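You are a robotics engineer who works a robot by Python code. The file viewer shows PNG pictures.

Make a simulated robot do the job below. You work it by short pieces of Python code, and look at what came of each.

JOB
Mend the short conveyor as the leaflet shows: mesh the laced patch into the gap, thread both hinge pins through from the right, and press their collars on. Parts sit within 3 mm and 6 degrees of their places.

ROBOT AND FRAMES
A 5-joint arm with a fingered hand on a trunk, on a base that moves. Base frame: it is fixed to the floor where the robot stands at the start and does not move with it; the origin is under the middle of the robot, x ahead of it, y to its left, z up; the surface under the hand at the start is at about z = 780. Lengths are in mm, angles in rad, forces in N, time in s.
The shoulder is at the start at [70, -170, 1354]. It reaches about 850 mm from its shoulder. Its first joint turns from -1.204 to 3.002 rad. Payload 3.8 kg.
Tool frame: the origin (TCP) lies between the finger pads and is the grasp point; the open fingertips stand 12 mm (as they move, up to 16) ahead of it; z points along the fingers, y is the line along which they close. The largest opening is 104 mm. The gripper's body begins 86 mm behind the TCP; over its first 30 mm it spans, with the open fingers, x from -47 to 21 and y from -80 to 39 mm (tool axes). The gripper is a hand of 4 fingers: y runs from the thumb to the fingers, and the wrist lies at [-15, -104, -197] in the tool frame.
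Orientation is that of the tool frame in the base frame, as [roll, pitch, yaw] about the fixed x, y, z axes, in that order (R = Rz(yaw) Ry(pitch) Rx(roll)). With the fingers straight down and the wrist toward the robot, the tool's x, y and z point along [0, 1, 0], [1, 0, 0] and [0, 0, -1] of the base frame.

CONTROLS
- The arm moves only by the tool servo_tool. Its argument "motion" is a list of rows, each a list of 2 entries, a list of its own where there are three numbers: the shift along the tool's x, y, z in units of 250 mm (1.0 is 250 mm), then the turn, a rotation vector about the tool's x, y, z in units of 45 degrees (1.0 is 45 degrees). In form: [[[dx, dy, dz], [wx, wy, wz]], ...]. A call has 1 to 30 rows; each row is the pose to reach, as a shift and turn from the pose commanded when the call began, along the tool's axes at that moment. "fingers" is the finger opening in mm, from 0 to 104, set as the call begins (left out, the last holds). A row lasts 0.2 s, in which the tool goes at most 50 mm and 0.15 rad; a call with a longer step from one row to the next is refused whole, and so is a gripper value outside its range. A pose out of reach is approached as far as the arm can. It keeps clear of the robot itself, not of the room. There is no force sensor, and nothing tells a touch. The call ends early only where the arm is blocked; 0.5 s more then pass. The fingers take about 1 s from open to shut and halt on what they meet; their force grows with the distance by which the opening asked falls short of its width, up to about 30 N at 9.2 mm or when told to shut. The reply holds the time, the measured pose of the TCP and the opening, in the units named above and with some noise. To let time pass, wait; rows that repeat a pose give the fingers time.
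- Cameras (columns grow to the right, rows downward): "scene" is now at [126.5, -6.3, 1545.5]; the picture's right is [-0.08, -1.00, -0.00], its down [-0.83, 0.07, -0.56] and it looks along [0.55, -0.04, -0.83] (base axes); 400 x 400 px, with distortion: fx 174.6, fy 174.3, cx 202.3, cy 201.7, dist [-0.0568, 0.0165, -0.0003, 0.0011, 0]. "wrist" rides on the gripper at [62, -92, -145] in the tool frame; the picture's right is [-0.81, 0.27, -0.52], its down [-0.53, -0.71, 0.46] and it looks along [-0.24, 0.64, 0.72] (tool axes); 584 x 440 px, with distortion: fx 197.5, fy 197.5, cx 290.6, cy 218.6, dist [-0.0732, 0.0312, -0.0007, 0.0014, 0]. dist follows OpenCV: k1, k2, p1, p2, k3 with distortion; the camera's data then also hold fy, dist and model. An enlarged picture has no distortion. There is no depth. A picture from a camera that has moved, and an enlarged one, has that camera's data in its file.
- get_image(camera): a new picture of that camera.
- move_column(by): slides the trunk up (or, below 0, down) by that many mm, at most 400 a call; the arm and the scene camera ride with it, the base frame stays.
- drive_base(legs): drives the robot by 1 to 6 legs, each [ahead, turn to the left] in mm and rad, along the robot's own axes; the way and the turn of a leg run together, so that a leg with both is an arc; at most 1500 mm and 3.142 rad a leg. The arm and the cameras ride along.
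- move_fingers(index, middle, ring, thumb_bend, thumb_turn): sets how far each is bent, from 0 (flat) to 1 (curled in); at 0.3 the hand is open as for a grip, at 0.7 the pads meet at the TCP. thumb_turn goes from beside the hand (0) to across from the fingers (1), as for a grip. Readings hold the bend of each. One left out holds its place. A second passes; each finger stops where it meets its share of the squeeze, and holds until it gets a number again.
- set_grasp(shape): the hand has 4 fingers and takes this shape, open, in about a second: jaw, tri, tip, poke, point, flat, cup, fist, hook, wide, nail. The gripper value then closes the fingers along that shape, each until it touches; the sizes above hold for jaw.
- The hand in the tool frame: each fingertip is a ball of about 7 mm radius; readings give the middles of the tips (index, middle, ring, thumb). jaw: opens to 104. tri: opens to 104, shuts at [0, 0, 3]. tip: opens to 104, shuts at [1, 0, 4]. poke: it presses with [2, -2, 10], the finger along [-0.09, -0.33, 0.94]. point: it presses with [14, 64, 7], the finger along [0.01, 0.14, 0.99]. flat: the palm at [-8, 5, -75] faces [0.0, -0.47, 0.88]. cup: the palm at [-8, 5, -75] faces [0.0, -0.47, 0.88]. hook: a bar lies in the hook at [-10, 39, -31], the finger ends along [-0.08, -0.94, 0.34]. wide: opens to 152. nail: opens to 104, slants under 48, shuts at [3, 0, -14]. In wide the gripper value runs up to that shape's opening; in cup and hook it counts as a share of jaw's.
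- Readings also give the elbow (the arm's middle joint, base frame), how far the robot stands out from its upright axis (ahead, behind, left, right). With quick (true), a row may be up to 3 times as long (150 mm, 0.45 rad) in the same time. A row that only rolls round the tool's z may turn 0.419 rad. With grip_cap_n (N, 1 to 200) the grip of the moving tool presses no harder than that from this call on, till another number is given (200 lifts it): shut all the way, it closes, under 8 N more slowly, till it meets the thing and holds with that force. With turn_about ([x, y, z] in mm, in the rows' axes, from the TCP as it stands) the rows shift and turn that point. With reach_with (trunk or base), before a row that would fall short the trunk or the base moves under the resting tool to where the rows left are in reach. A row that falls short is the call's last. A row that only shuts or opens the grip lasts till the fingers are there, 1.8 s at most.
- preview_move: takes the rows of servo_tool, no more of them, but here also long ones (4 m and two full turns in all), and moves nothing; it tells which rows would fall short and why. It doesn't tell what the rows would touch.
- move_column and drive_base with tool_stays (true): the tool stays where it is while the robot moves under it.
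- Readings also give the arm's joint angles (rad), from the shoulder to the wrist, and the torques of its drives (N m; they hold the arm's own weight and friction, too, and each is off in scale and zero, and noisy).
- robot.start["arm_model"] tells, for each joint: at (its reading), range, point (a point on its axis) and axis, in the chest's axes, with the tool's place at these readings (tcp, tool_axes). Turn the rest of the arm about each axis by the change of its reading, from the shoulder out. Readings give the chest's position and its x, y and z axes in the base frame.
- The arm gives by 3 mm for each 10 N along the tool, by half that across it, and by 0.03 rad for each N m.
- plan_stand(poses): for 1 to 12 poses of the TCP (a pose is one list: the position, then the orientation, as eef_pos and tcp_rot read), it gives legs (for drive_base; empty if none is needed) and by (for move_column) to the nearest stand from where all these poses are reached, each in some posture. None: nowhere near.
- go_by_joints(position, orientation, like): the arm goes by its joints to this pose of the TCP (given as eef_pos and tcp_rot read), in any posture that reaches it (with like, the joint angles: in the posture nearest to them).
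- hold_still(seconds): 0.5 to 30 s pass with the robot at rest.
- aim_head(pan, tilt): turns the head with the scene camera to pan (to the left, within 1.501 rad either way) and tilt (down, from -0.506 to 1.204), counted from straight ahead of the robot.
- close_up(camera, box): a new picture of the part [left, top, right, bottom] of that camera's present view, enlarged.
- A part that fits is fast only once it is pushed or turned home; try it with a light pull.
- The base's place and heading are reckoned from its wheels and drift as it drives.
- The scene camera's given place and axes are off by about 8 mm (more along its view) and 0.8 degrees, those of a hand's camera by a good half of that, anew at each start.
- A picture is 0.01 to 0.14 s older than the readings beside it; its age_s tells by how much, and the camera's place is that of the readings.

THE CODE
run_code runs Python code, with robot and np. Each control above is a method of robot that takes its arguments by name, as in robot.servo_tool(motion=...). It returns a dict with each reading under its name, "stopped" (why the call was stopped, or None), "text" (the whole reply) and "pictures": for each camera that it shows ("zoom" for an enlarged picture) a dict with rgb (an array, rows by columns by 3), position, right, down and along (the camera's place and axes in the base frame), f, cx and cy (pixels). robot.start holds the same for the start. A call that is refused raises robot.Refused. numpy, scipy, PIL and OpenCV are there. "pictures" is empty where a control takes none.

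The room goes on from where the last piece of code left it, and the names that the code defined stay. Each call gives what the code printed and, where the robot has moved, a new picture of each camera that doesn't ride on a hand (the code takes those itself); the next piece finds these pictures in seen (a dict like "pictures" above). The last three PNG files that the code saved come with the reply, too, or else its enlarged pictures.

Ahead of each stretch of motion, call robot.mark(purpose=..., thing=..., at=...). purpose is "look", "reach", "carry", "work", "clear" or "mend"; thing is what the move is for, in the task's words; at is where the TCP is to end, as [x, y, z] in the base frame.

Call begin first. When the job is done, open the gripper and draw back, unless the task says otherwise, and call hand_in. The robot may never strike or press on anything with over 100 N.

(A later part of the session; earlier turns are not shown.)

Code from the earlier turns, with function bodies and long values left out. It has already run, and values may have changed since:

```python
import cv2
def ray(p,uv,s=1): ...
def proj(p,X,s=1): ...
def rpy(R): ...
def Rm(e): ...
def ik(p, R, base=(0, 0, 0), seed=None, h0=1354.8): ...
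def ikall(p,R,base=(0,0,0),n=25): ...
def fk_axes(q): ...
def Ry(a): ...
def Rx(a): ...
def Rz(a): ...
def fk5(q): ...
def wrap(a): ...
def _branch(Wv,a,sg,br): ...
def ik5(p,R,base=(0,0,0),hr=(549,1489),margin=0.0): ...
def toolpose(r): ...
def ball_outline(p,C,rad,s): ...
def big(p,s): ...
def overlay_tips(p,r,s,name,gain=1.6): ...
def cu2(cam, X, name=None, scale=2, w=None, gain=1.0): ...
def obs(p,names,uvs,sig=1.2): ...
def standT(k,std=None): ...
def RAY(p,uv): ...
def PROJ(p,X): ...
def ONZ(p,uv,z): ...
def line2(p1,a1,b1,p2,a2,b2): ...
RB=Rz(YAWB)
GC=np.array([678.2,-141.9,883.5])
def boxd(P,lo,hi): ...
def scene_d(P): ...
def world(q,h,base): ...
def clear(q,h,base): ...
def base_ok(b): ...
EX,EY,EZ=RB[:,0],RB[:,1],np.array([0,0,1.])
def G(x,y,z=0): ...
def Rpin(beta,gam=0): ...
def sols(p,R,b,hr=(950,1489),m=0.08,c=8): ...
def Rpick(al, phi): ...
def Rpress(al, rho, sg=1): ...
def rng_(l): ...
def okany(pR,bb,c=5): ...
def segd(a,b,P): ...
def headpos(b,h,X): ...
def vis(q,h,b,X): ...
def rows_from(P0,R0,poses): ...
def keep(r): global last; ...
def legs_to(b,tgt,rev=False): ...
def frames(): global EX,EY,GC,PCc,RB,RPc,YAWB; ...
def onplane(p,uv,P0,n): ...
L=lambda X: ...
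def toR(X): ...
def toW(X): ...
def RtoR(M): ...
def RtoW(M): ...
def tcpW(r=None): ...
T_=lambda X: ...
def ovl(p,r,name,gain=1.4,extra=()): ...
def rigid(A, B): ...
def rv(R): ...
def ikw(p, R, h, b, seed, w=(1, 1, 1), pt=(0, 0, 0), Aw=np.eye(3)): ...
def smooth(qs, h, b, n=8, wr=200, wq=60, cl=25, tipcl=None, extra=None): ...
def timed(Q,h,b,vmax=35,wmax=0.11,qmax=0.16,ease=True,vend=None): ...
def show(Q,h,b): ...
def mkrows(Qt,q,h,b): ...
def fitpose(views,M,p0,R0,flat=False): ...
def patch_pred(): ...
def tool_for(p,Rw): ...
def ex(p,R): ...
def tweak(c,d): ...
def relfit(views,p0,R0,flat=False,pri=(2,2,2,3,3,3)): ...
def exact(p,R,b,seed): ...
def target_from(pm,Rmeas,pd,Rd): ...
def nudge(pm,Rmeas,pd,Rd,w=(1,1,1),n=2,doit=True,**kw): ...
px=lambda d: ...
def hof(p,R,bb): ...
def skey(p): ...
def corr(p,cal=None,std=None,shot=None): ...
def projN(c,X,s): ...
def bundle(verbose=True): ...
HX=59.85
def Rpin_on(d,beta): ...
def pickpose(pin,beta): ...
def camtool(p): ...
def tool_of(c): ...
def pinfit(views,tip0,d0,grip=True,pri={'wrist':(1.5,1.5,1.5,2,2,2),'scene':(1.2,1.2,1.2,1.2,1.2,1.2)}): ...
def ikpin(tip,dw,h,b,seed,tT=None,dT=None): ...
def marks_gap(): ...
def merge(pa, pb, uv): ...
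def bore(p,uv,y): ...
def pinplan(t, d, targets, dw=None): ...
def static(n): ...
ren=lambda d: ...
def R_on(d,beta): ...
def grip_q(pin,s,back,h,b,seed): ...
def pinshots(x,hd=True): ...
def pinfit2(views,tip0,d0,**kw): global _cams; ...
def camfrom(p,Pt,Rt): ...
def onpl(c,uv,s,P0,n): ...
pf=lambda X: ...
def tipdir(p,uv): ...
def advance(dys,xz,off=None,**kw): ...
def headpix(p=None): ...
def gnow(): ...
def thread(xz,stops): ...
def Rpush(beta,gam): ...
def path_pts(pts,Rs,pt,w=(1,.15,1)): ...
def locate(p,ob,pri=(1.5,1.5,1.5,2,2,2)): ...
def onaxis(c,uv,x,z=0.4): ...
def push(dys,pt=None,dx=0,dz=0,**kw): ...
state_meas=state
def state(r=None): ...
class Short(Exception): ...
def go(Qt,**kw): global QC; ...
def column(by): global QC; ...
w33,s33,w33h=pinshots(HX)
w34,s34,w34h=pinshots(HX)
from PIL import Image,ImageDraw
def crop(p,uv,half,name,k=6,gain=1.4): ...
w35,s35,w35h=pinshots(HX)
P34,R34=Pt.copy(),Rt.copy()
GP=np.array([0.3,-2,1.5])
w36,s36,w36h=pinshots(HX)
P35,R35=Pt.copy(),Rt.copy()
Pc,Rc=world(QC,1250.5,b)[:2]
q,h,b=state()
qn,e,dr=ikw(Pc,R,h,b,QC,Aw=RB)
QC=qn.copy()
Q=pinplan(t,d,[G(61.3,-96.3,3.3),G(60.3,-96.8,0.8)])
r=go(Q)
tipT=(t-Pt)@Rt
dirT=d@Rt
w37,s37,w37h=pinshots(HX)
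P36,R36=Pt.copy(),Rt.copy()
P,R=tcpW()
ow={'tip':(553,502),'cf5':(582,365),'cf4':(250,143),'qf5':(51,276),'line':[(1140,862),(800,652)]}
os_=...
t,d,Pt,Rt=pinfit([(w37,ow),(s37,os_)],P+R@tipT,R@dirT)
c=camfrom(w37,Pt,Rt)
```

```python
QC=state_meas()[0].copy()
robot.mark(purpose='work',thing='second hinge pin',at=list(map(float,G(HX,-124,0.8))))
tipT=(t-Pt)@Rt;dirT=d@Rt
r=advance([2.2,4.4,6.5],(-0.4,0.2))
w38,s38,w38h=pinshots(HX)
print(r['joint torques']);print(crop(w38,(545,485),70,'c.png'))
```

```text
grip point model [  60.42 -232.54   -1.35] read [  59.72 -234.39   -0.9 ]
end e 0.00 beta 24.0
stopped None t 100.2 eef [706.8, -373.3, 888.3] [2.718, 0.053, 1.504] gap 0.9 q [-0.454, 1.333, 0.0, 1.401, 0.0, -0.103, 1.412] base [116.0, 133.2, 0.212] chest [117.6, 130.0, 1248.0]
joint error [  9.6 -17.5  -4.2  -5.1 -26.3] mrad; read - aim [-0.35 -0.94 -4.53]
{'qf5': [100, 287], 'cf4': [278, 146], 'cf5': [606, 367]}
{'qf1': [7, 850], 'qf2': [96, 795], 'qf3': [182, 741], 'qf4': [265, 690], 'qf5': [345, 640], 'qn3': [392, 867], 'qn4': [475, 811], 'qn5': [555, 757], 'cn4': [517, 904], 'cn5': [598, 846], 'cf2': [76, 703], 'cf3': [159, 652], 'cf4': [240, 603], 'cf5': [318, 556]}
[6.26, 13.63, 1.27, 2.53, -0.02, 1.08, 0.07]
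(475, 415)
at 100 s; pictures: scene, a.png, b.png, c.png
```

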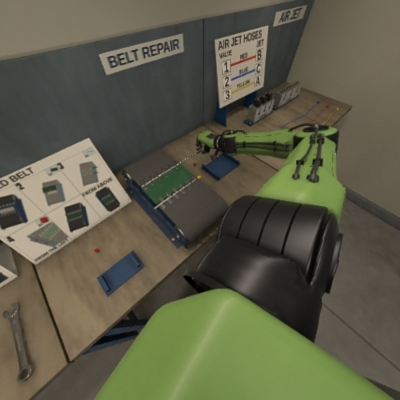

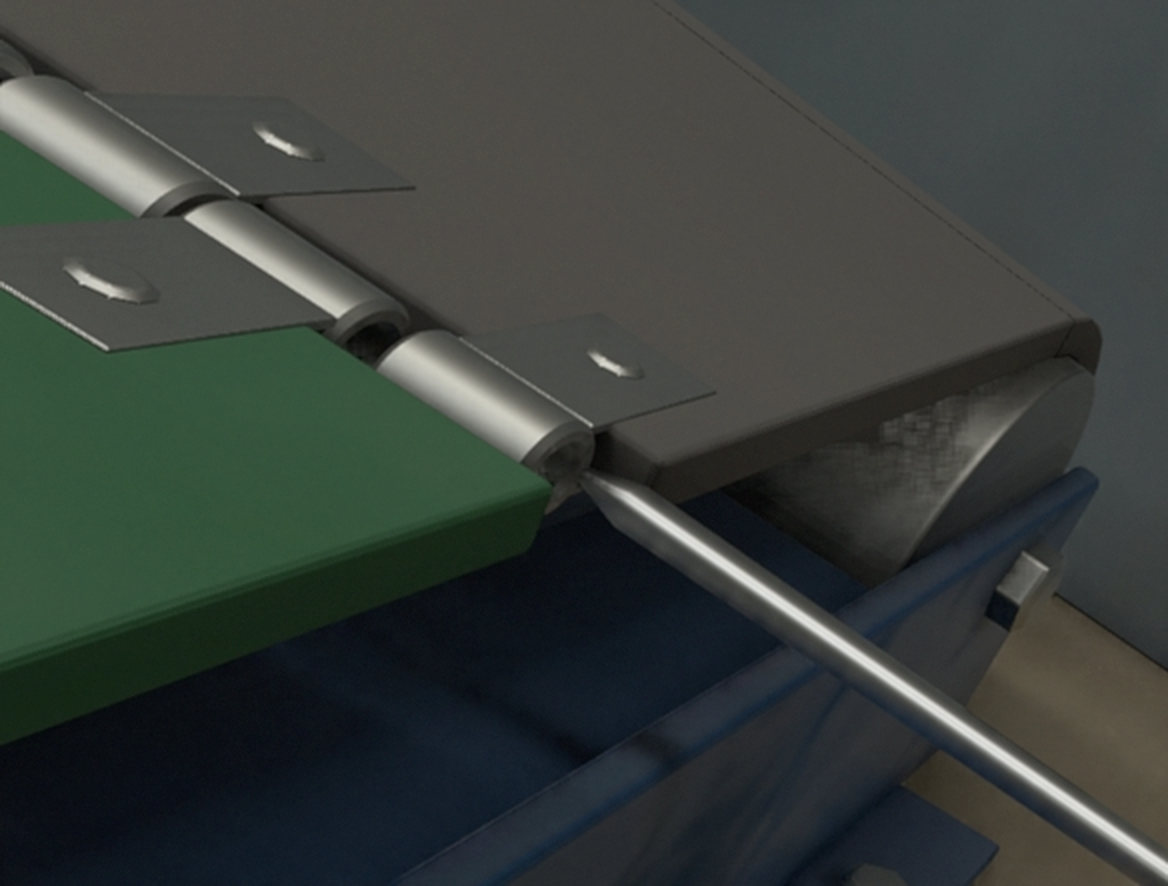

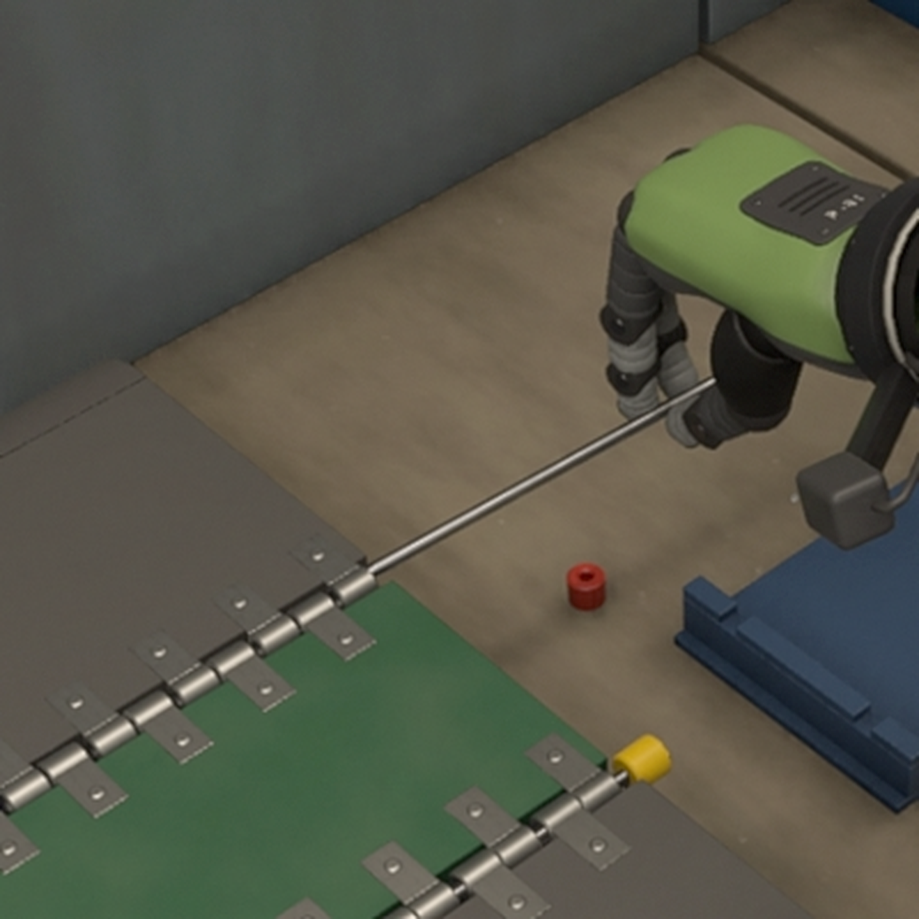

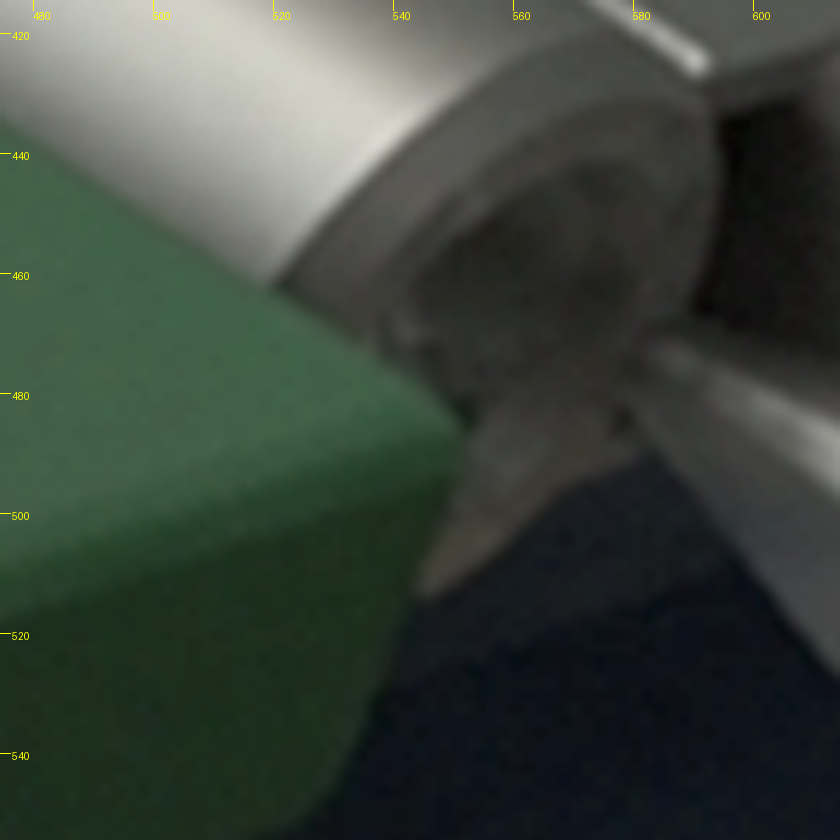

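```python
print(crop(s38,(372,572),60,'b.png',k=7));print(crop(w38,(580,475),70,'a.png',gain=1.8))
big(w38h,1).point(lambda v:min(255,int(255*(v/255)**(1/1.25)))).save('c.png')
P37,R37=Pt.copy(),Rt.copy();tT37=tipT.copy()
P,R=tcpW()
ow={'tip':(582,475),'cf5':(614,364),'cf4':(289,142),'qf5':(111,281),'line':[(1140,858),(800,620)]}
os_={'cf5':(318,556),'cf4':(240,603),'cf3':(159,653),'cf2':(76,703),'qf5':(346,640),'qf4':(265,690),'qf3':(182,741),'qf2':(97,794),'qn5':(555,757),'qn4':(475,811),'qn3':(392,867),'cn5':(599,846),'line':[(660,411),(520,488),(380,567.5)]}
t,d,Pt,Rt=pinfit([(w38,ow),(s38,os_)],P+R@tipT,R@dirT)
print('tool 37',(P37-GC)@RB,'now',(Pt-GC)@RB,'turn deg',np.degrees(rv(Rt@R37.T))@RB,'rigid tip would be',(Pt+Rt@tT37-GC)@RB)
c=camfrom(w38,Pt,Rt)
print('bore model',proj(c,G(HX,-94.6,0.7),2))
print(last['text'])
def camdir(p,uv):
    o,dd=ray(p,uv,p['s']);return np.round(1000*np.array([dd@p['right'],dd@p['down']])/(dd@p['along']),1)
for p,uv in ((w33,(537,486)),(w34,(545.5,501)),(w35,(541,463)),(w36,(548,468)),(w37,(553,502)),(w38,(582,475))):
    o,dd=ray(p,uv,p['s']);print(p['f'],p['cx'],p['cy'],camdir(p,uv))
```

```text
(312, 512)
(510, 405)
rms 0.49 tip in gap frame [ 64.98 -94.76  -0.48] yaw,pitch deg [-2.33  0.72] sd [1.37 0.56 0.86] [0.79 0.58] | in tool: tip [134.89   2.07  -5.81] dir [99.8  2.3 -6.1] | shifts [-0.2  0.2 -0.8 -0.2 -0.1  1.6 -0.2  0.2  0.  -0.1 -0.1  0.1]
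tool 37 [  61.62 -233.77    1.17] now [  59.49 -229.67    0.46] turn deg [-0.55  0.2  -0.28] rigid tip would be [ 59.52 -93.88  -2.14]
bore model [551.54 473.36]
time_s: 100.2
eef_pos: [706.8, -373.3, 888.3]
tcp_rot: [2.718, 0.053, 1.504]
finger_gap: 0.9
shape: tri
bend: [0.7, 0.71, 1.0, 0.67, 1.0]
fingertips: [[9.0, 3.5, 3.9], [-9.0, 4.0, 4.2], [-24.3, -5.1, -65.4], [-1.1, -10.5, 2.0]]
joint angles: [-0.454, 1.333, 0.0, 1.401, 0.0, -0.103, 1.412]
joint torques: [6.26, 13.63, 1.27, 2.53, -0.02, 1.08, 0.07]
elbow: [281.8, -344.6, 1164.5]
joints allow a turn about the tool's z of: [0.0, 0.0]
trunk travel left (down, up): [-699.0, 241.0]
robot x, y, heading: [116.0, 133.2, 0.212]
stands out: [502.0, 272.0, 309.0, 654.0]
chest position: [117.6, 130.0, 1248.0]
chest axes: [[0.9786, 0.2059, 0.0001], [-0.2059, 0.9786, 0.0012], [0.0002, -0.0012, 1.0]]
head pan, tilt: [-0.977, 0.981]
720.1 825.1 445.8 [-773.3 -281.9]
720.6 829.3 453.6 [-772.8 -282.2]
720.6 814.3 449.7 [-754.9 -303. ]
720.6 821.8 453.6 [-760.6 -305. ]
720.6 821.8 468.6 [-757.  -302.3]
721.1 810.8 465.1 [-721.2 -315.9]
at 100 s; pictures: b.png, a.png, c.png
```

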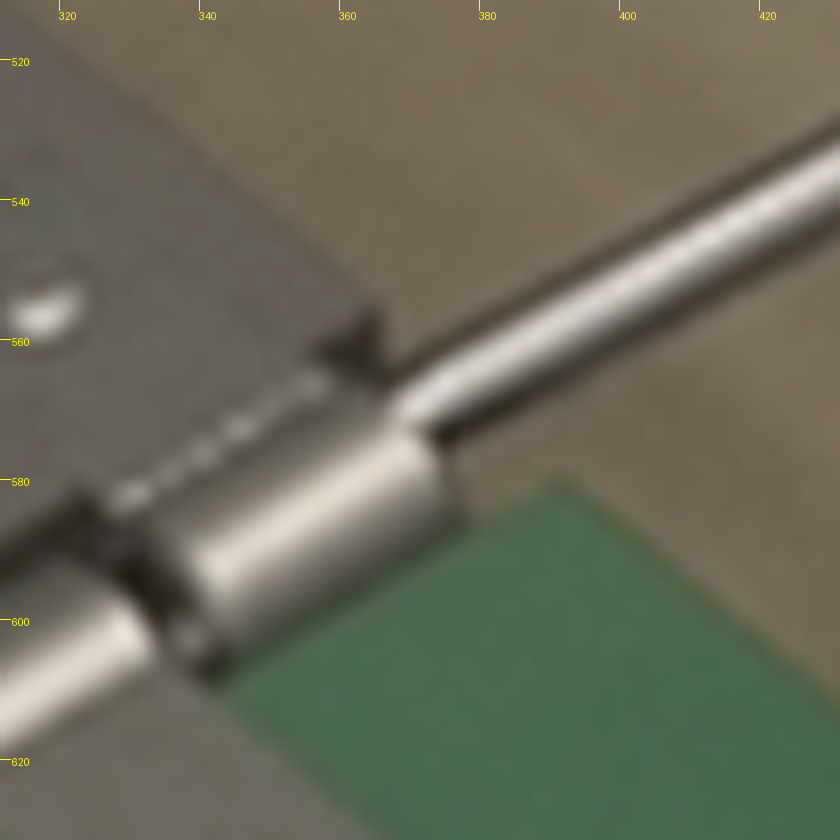

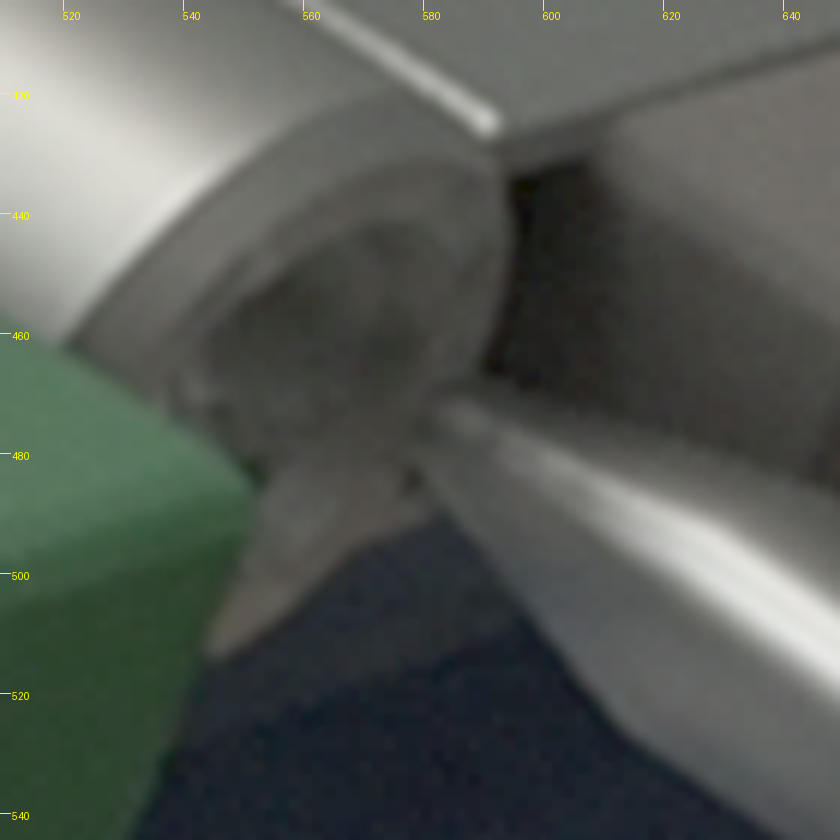

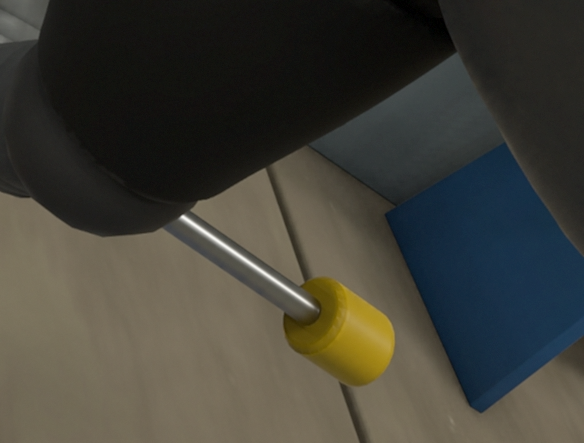

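```python
def stepto(steps,**kw):
    # small shifts (dx,dy,dz in the gap frame) of the grip point, the pin's direction kept
    q,h,b=state();P,R=world(q,h,b)[:2];X0=P+R@GP;out=[];sd=q
    for s_ in steps:
        sd,e,be=ikpin(X0+RB@np.array(s_,float),EY,h,b,sd,GP,EY@R);out.append(sd)
    print('end e %.2f beta %.1f'%(e,be));return go(np.array(out),**kw)
robot.mark(purpose='mend',thing='second hinge pin',at=list(map(float,G(HX-2,-230,1))))
tipT=(t-Pt)@Rt;dirT=d@Rt;P38,R38=Pt.copy(),Rt.copy()
r=stepto([(-1,-3.0,0.3),(-3.3,-3.0,0.8)])
w39,s39,w39h=pinshots(HX)
print(r['joint torques'],r['fingertips']);print(crop(w39,(565,480),70,'c.png',gain=1.8))
```

```text
end e 0.00 beta 22.7
stopped None t 101.0 eef [705.6, -372.7, 889.6] [2.741, 0.05, 1.509] gap 1.1 q [-0.496, 1.384, 0.0, 1.408, 0.0, -0.103, 1.471] base [116.1, 133.2, 0.212] chest [117.6, 133.0, 1245.2]
joint error [ 1.5 -1.6  2.7 -9.7 -8.4] mrad; read - aim [ 1.4  -0.85 -1.2 ]
{'qf5': [91, 318], 'cf4': [265, 169], 'cf5': [586, 385]}
{'qf1': [9, 870], 'qf2': [100, 814], 'qf3': [187, 760], 'qf4': [271, 707], 'qf5': [353, 657], 'qn3': [401, 888], 'qn4': [485, 831], 'qn5': [566, 776], 'cn5': [610, 867], 'cf2': [79, 721], 'cf3': [164, 670], 'cf4': [246, 620], 'cf5': [325, 572]}
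[5.34, 14.53, 1.26, 1.11, 0.05, 0.41, 0.06] [[8.4, 4.7, 4.7], [-9.0, 4.0, 4.2], [-24.3, -5.1, -65.4], [0.1, -10.0, 2.3]]
(495, 410)
at 101 s; pictures: scene, a.png, b.png, c.png
```

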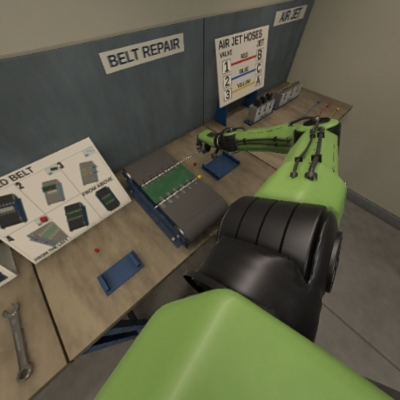

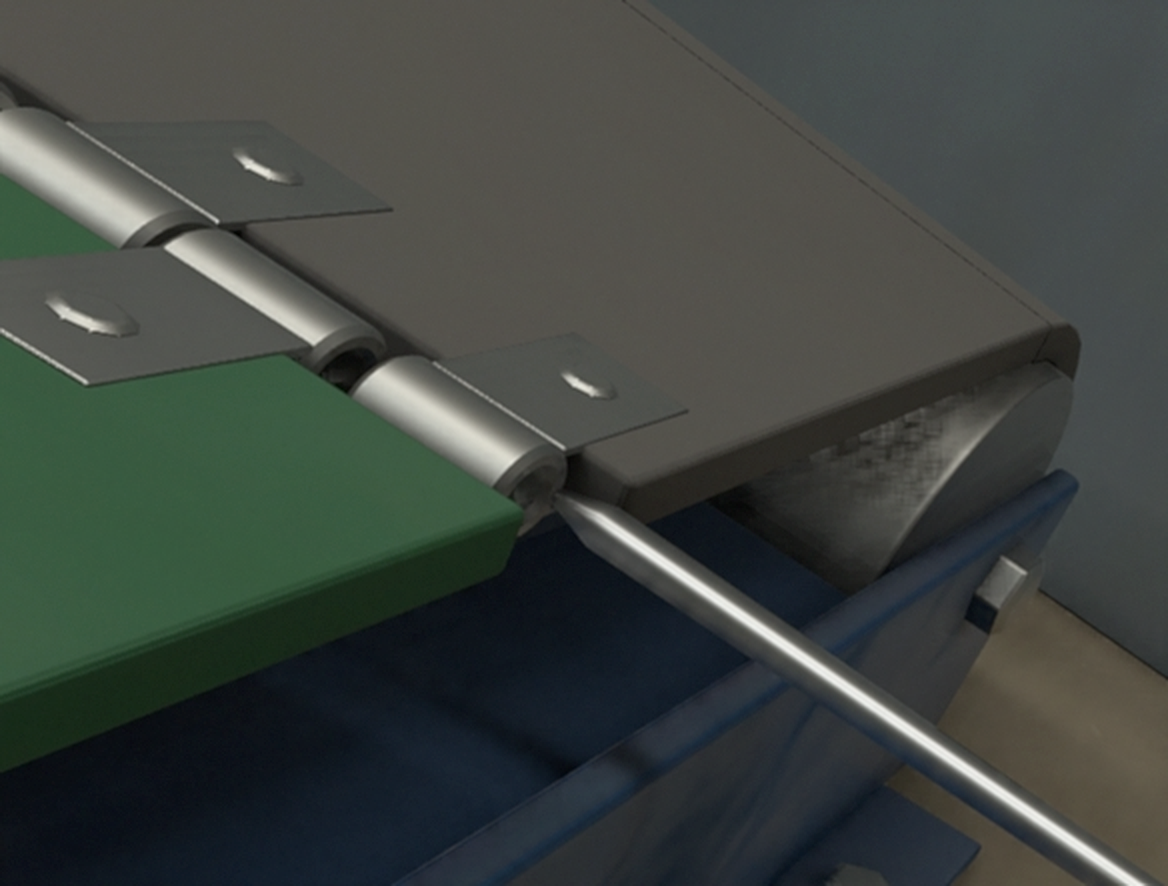

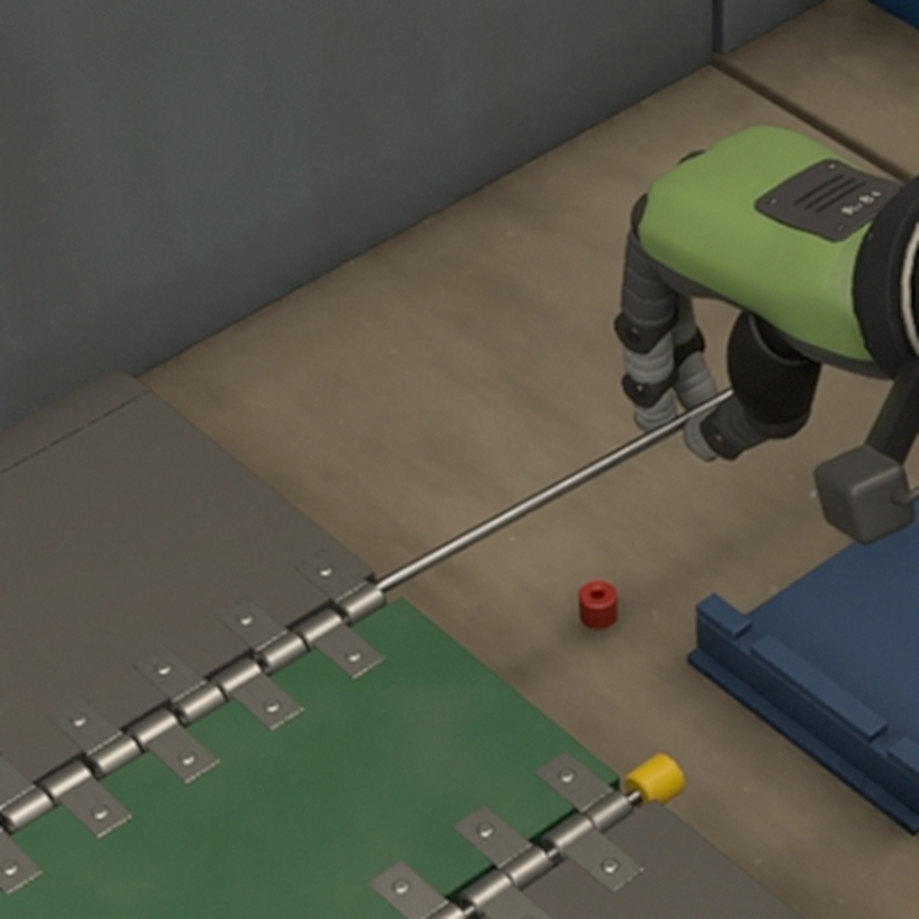

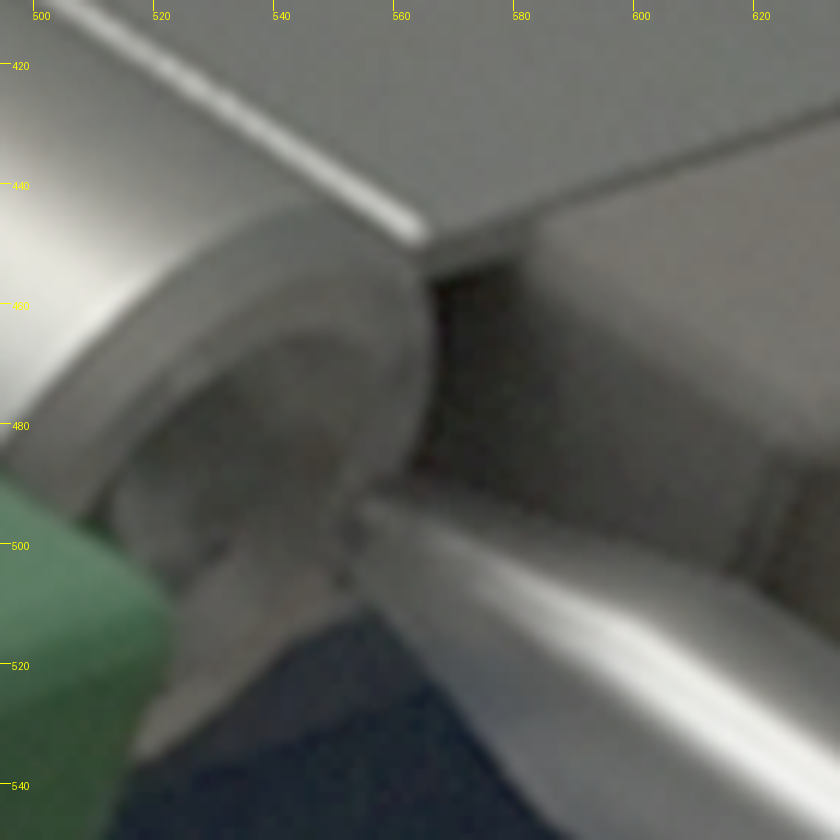

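```python
big(w39h,1).point(lambda v:min(255,int(255*(v/255)**(1/1.25)))).save('c.png')
def yellow_front(p):
    # where the shaft meets the head: estimated from the yellow blob's outline, tied to an earlier hand pick
    a=cv2.GaussianBlur(p['rgb'],(0,0),1.2).astype(float)
    m=((a[...,0]>45)&(a[...,2]<0.4*a[...,0])&(a[...,1]>0.6*a[...,0])).astype(np.uint8);n,lab,stt,cen=cv2.connectedComponentsWithStats(m)
    k=1+np.argmax(stt[1:,4]);x,y,w,hh,ar=stt[k];return np.array([x+w/2,y+hh/2]),ar
for p,uv in ((w33h,(325,269)),(w34h,(325,285)),(w35h,(315,303)),(w36h,(322,287)),(w38h,(311,311))): print(np.array(uv)-yellow_front(p)[0])
hd=yellow_front(w39h)[0]+[-28,-18.5];print(hd)
P,R=tcpW()
ow={'tip':(555,497),'cf5':(588,385),'cf4':(268,167),'qf5':(91,314),'line':[(1140,877),(800,645)],'head':merge(w39,w39h,hd)}
os_={'cf5':(325,572),'cf4':(246,620),'cf3':(164,670),'cf2':(79,721),'qf5':(353,657),'qf4':(272,707),'qf3':(187,760),'qf2':(100,813),'qn5':(566,776),'qn4':(485,831),'qn3':(401,888),'cn5':(610,867),'line':[(660,431),(520,509),(390,582.5)]}
t,d,Pt,Rt=pinfit([(w39,ow),(s39,os_)],P+R@tipT,R@dirT)
print('tool 38',(P38-GC)@RB,'now',(Pt-GC)@RB,'turn deg',np.degrees(rv(Rt@R38.T))@RB)
c=camfrom(w39,Pt,Rt)
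print('bore model',proj(c,G(HX,-94.6,0.7),2),camdir(w39,(555,497)))
```

```text
[-30.  -19.5]
[-30.  -15.5]
[-27. -19.]
[-28.5 -18. ]
[-28.5 -20.5]
[346.5 302.5]
rms 1.56 tip in gap frame [ 63.16 -95.62   1.46] yaw,pitch deg [-2.72  0.02] sd [1.41 0.59 0.92] [0.58 0.39] | in tool: tip [134.27   2.24  -6.1 ] dir [99.9  2.6 -4.4] | shifts [ 0.4  0.  -0.6 -0.2 -0.6  1.6 -0.1  0.1  0.1 -0.2 -0.   0.2]
tool 38 [  59.49 -229.67    0.46] now [  58.05 -229.95    1.76] turn deg [0.18 1.46 0.16]
bore model [525.3 496.1] [-719.1 -310.9]
at 101 s; pictures: c.png
```

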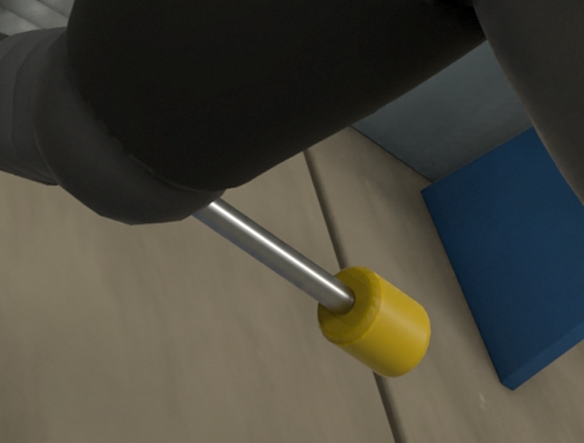

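```python
ims=[]
for p,cf in ((s37,(306.5,563)),(s38,(318,556)),(s39,(325,572))):
    crop(p,(cf[0]+55,cf[1]+18),36,'t.png',k=7,gain=1.6);ims.append(Image.open('t.png').copy())
o=Image.new('RGB',(504*3,504))
for i,im in enumerate(ims): o.paste(im,(504*i,0))
o.save('a.png')
ims=[]
for p,cf in ((w37,(521,471)),(w38,(559.5,470)),(w39,(532,493))):
    crop(p,(cf[0]+15,cf[1]),50,'t.png',k=5,gain=1.9);ims.append(Image.open('t.png').copy())
o=Image.new('RGB',(500*3,500))
for i,im in enumerate(ims): o.paste(im,(500*i,0))
o.save('b.png')
import os;os.remove('t.png')
```

```text
at 101 s; pictures: a.png, b.png
```

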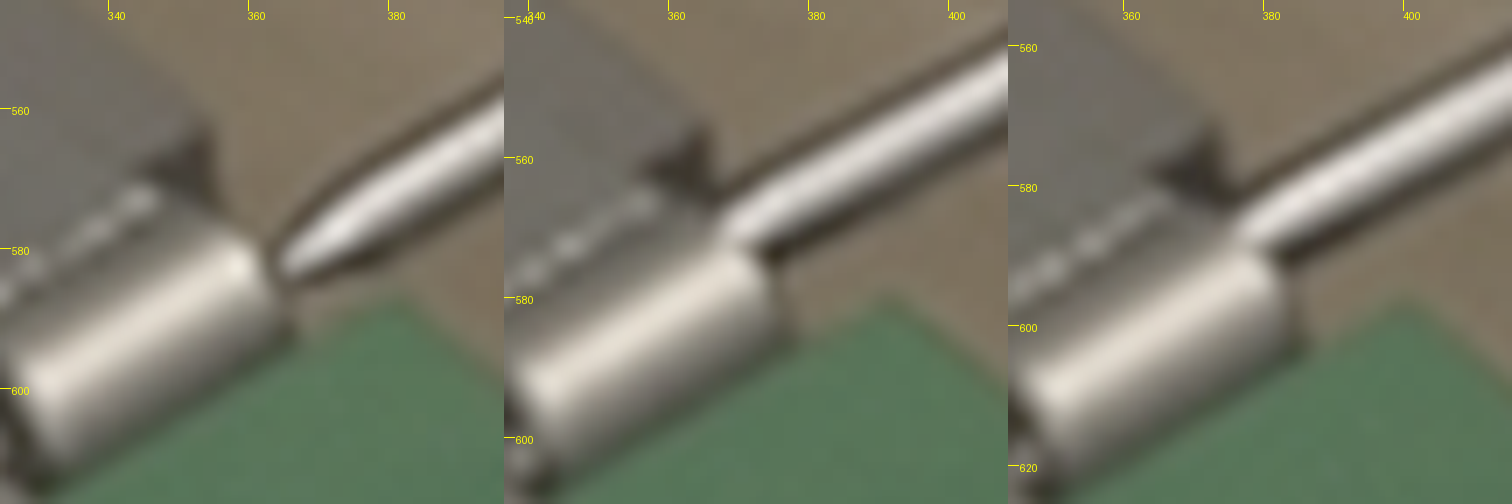

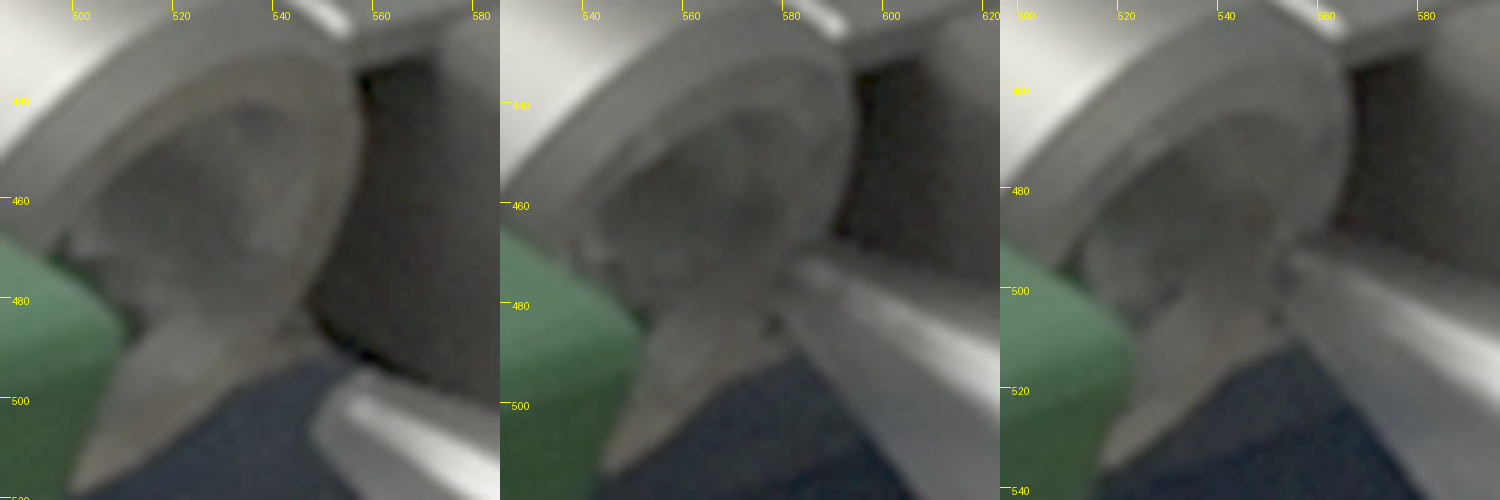

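```python
def jac(p,X,s): return np.array([(proj(p,X+e*.5,s)-proj(p,X-e*.5,s)) for e in (EX,EY,EZ)]).T
XM=G(HX,-95,1)
Js=jac(corr(s36),XM,2.3);Jw=jac(corr(w36),XM,2);print(Js,Jw)
# contact stops: wrist offset from the mouth's centre -> dx,dz ; scene offset from cf5
r0=[]
for wo,so in (((541-532,463-495),(369-318,583-568)),((548-529,468-499),(368-320.5,588.5-575.5))):
    xz=np.linalg.solve(Jw[:,[0,2]],wo);r0.append(np.array(so)-Js[:,[0,2]]@xz);print(xz,r0[-1])
print('model',PROJ(s36,G(HX,-94.6,0.7))-PROJ(s36,static('cf5')))
r0=np.mean(r0,0)
def relm(wo,so):
    A=np.r_[Jw/2.0,Js/0.8];y=np.r_[np.array(wo)/2.0,(np.array(so)-r0)/0.8];x=np.linalg.lstsq(A,y,rcond=None)[0]
    print('tip from mouth centre',x.round(2),'res',(A@x-y).round(1),'sd',np.sqrt(np.diag(np.linalg.inv(A.T@A))).round(2));return x
relm((537-493,486-443),(382-301,585-569));relm((545.5-528.5,501-472),(368-307,592-569));relm((553-521,502-471),(363-306.5,583.5-563))
```

```text
[[-1.92 -2.39 -0.35]
 [-1.58  1.48 -2.27]] [[  7.16 -10.84   3.27]
 [ -2.45  -6.46  -8.54]]
[-0.53  3.9 ] [51.36 23.01]
[1.14 3.3 ] [50.85 22.29]
model [51.84 27.98]
tip from mouth centre [-6.55 -7.6   2.57] res [-0.1  0.1 -0.  -0.1] sd [0.31 0.16 0.27]
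tip from mouth centre [-1.49 -2.8  -0.88] res [-0.1  0.1 -0.  -0.2] sd [0.31 0.16 0.27]
tip from mouth centre [ 1.01 -2.84 -1.74] res [ 0.2 -0.2  0.1  0.3] sd [0.31 0.16 0.27]
at 101 s; pictures: none, as the robot has not moved
```

```python
MC=G(60.3,-94.9,1.3)
tfree=MC+RB@np.array([3.8-1.5,1.8,-1.55+0.3])
q,h,b=state();P,R=world(q,h,b)[:2];tT=(tfree-P)@R;dT=d@R;print(tT,dT)
q1,e,be=ikpin(tfree-3.2*EY,d,h,b,q,tT,dT)
Q=[q1]
for f in (0.5,1):
    dd=d+(EY-d)*f;dd/=np.linalg.norm(dd);qq,e,be=ikpin((tfree-3.2*EY)*(1-f)+f*(MC-1.6*EY),dd,h,b,Q[-1],tT,dT);Q.append(qq);print(e,be,qq)
tipT=(t-Pt)@Rt;dirT=d@Rt;P39,R39=Pt.copy(),Rt.copy()
r=go(np.array(Q))
w40,s40,w40h=pinshots(HX)
print(r['joint torques'],r['fingertips'])
def pair(w,s):
    c=corr(w);uv=PROJ(w,G(HX,-95.5,1));print('wrist crop',crop(w,uv+[15,0],70,'b.png',k=6,gain=1.9));uv=PROJ(s,static('cf5'));print('scene crop',crop(s,uv+[40,15],60,'c.png',k=7,gain=1.5))
pair(w40,s40)
```

```text
[135.77   1.07  -3.14] [ 1.    0.02 -0.04]
5.63634786378322e-07 23.827109062197987 [-0.47  1.36  1.37 -0.04  1.44]
5.674475851362704e-07 24.91518269605811 [-0.45  1.35  1.35 -0.    1.41]
stopped None t 101.8 eef [706.7, -376.6, 891.2] [2.711, 0.052, 1.558] gap 1.1 q [-0.457, 1.349, 0.0, 1.354, 0.0, -0.007, 1.401] base [116.0, 133.2, 0.212] chest [117.5, 133.2, 1245.4]
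joint error [-4.5  3.5  3.6 -3.8 -6.1] mrad; read - aim [-1.33 -1.29 -1.14]
{'qf5': [90, 275], 'cf4': [281, 159], 'cf5': [580, 371]}
{'qf2': [82, 811], 'qf3': [169, 757], 'qf4': [252, 705], 'qf5': [333, 655], 'qn3': [381, 884], 'qn4': [464, 828], 'qn5': [545, 774], 'cn5': [588, 863], 'cf2': [61, 719], 'cf3': [145, 668], 'cf4': [227, 618], 'cf5': [306, 571]}
[5.88, 14.39, 1.11, -0.01, 0.01, 0.1, 0.02] [[8.4, 4.7, 4.7], [-9.0, 4.0, 4.2], [-24.3, -5.1, -65.4], [0.1, -10.0, 2.3]]
wrist crop (463, 404)
scene crop (285, 525)
at 102 s; pictures: scene, a.png, b.png, c.png
```

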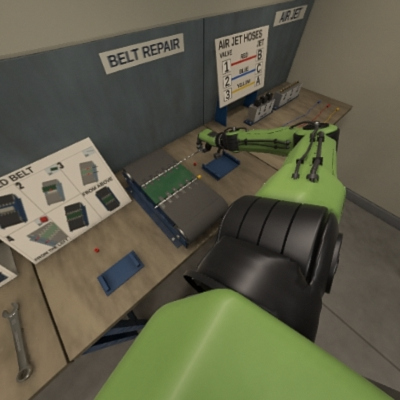

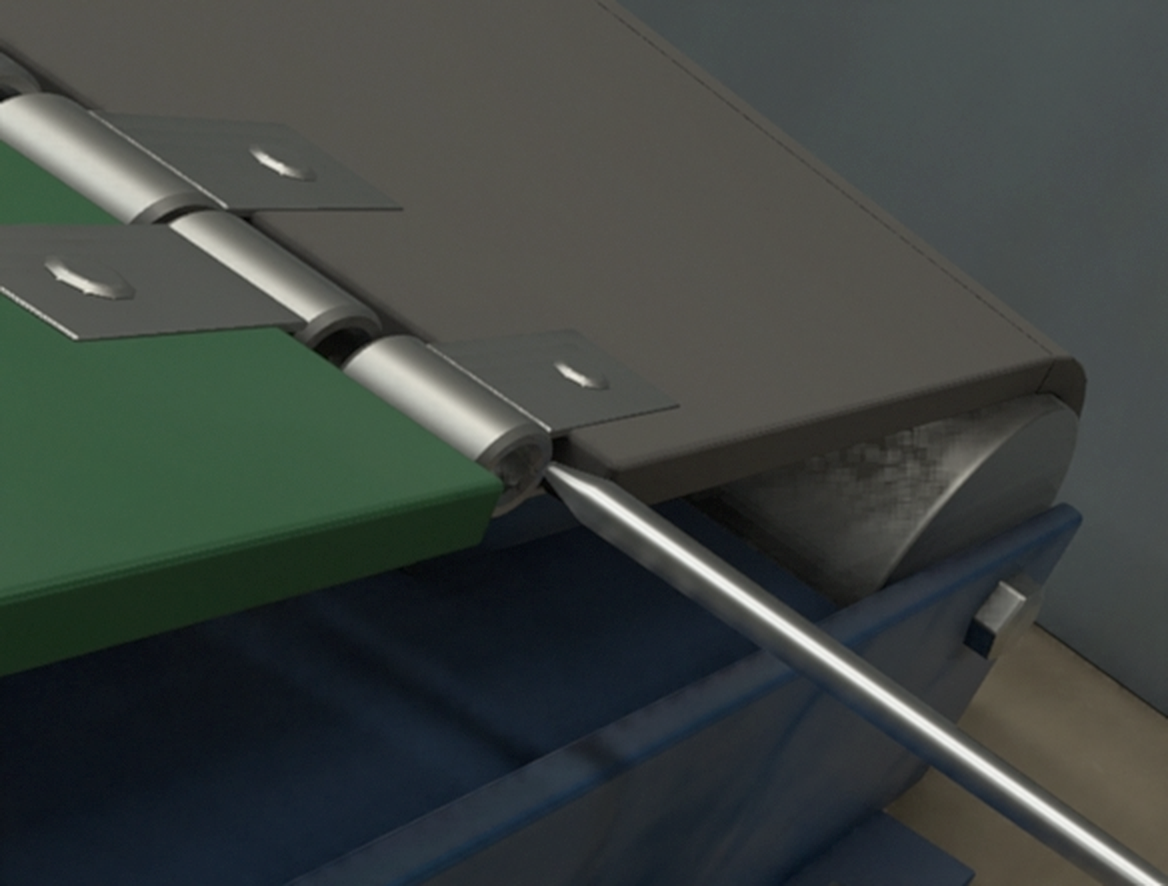

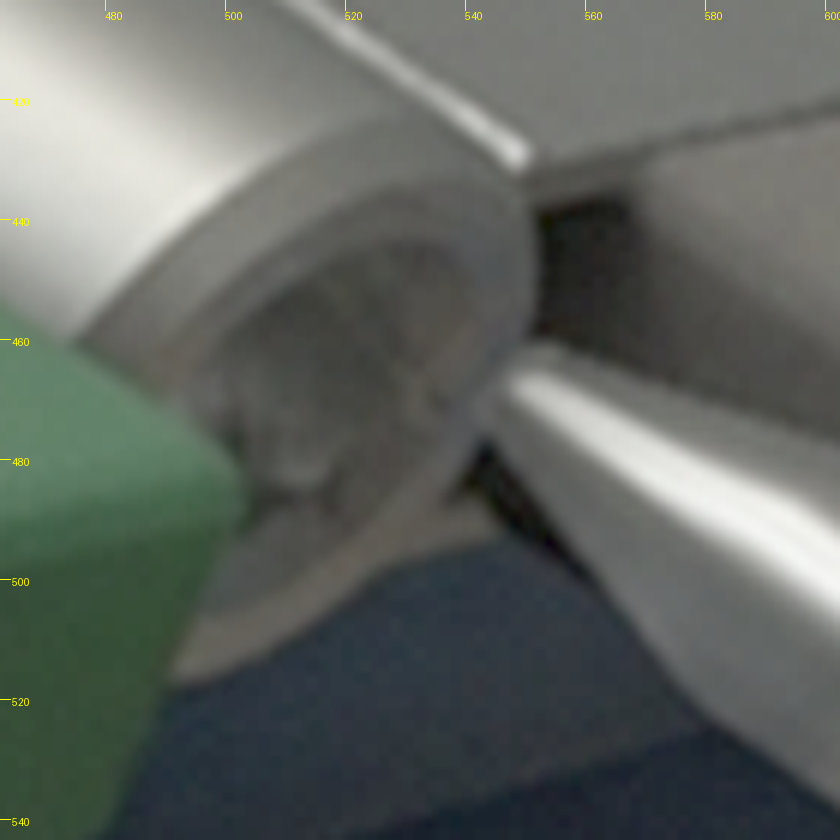

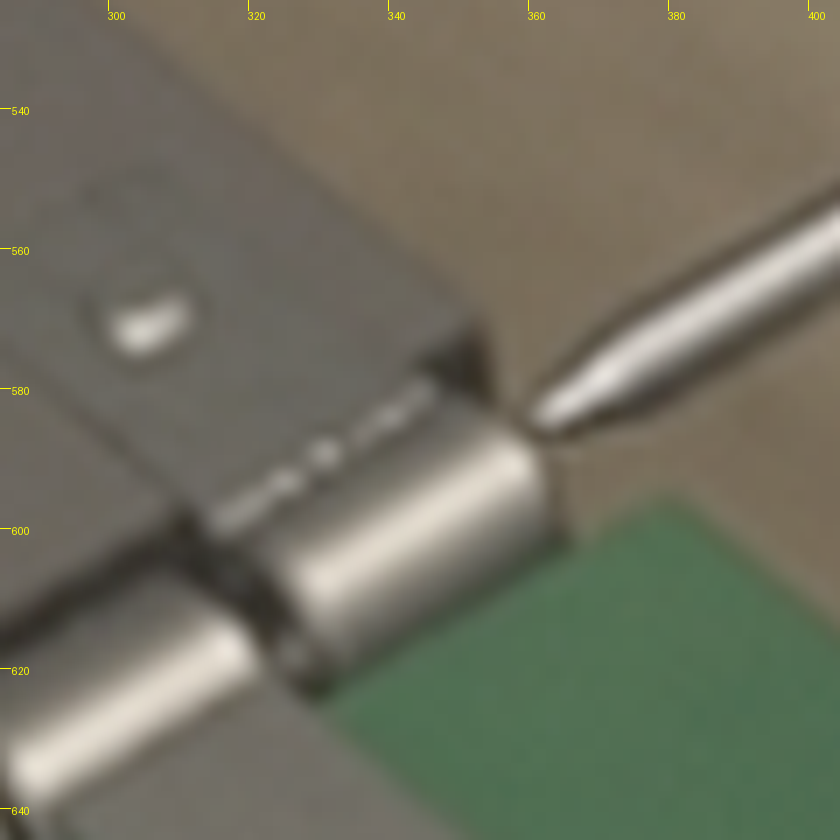

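```python
Jw=jac(corr(w40),XM,2);print(Jw)
x=relm((545-514,467-473),(360-306,585.3-571));print(camdir(w40,(545,467)))
```

```text
[[ 7.14 -9.77  3.57]
 [-1.6  -6.67 -8.15]]
tip from mouth centre [ 0.54 -1.94  2.17] res [-0.2  0.2 -0.1 -0.4] sd [0.31 0.16 0.26]
[-720.9 -326.5]
at 102 s; pictures: none, as the robot has not moved
```

```python
robot.mark(purpose='work',thing='second hinge pin',at=list(map(float,G(HX,-124,0.8))))
r=stepto([(-0.3,0.2,-1.6),(-0.5,1.2,-2.2)])
w41,s41,w41h=pinshots(HX)
print(r['joint torques'],r['fingertips']);pair(w41,s41)
```

```text
end e 0.00 beta 25.1
stopped None t 102.4 eef [707.3, -374.5, 890.3] [2.709, 0.053, 1.559] gap 1.1 q [-0.452, 1.339, 0.0, 1.356, 0.0, -0.01, 1.393] base [116.0, 133.2, 0.212] chest [117.5, 133.4, 1245.4]
joint error [-4.9  3.9  4.3 -4.6 -2.8] mrad; read - aim [-0.13 -0.48  0.16]
{'qf5': [119, 280], 'cf4': [299, 166], 'cf5': [594, 376]}
{'qf1': [1, 858], 'qf2': [90, 803], 'qf3': [177, 749], 'qf4': [260, 698], 'qf5': [340, 648], 'qn3': [387, 876], 'qn4': [470, 820], 'qn5': [551, 766], 'cn4': [512, 912], 'cn5': [594, 855], 'cf2': [70, 711], 'cf3': [153, 660], 'cf4': [234, 611], 'cf5': [313, 564]}
[5.61, 14.22, 1.31, 0.4, -0.01, 0.06, -0.01] [[8.4, 4.7, 4.7], [-9.0, 4.0, 4.2], [-24.3, -5.1, -65.4], [0.1, -10.0, 2.3]]
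wrist crop (480, 406)
scene crop (292, 518)
at 102 s; pictures: scene, a.png, b.png, c.png
```

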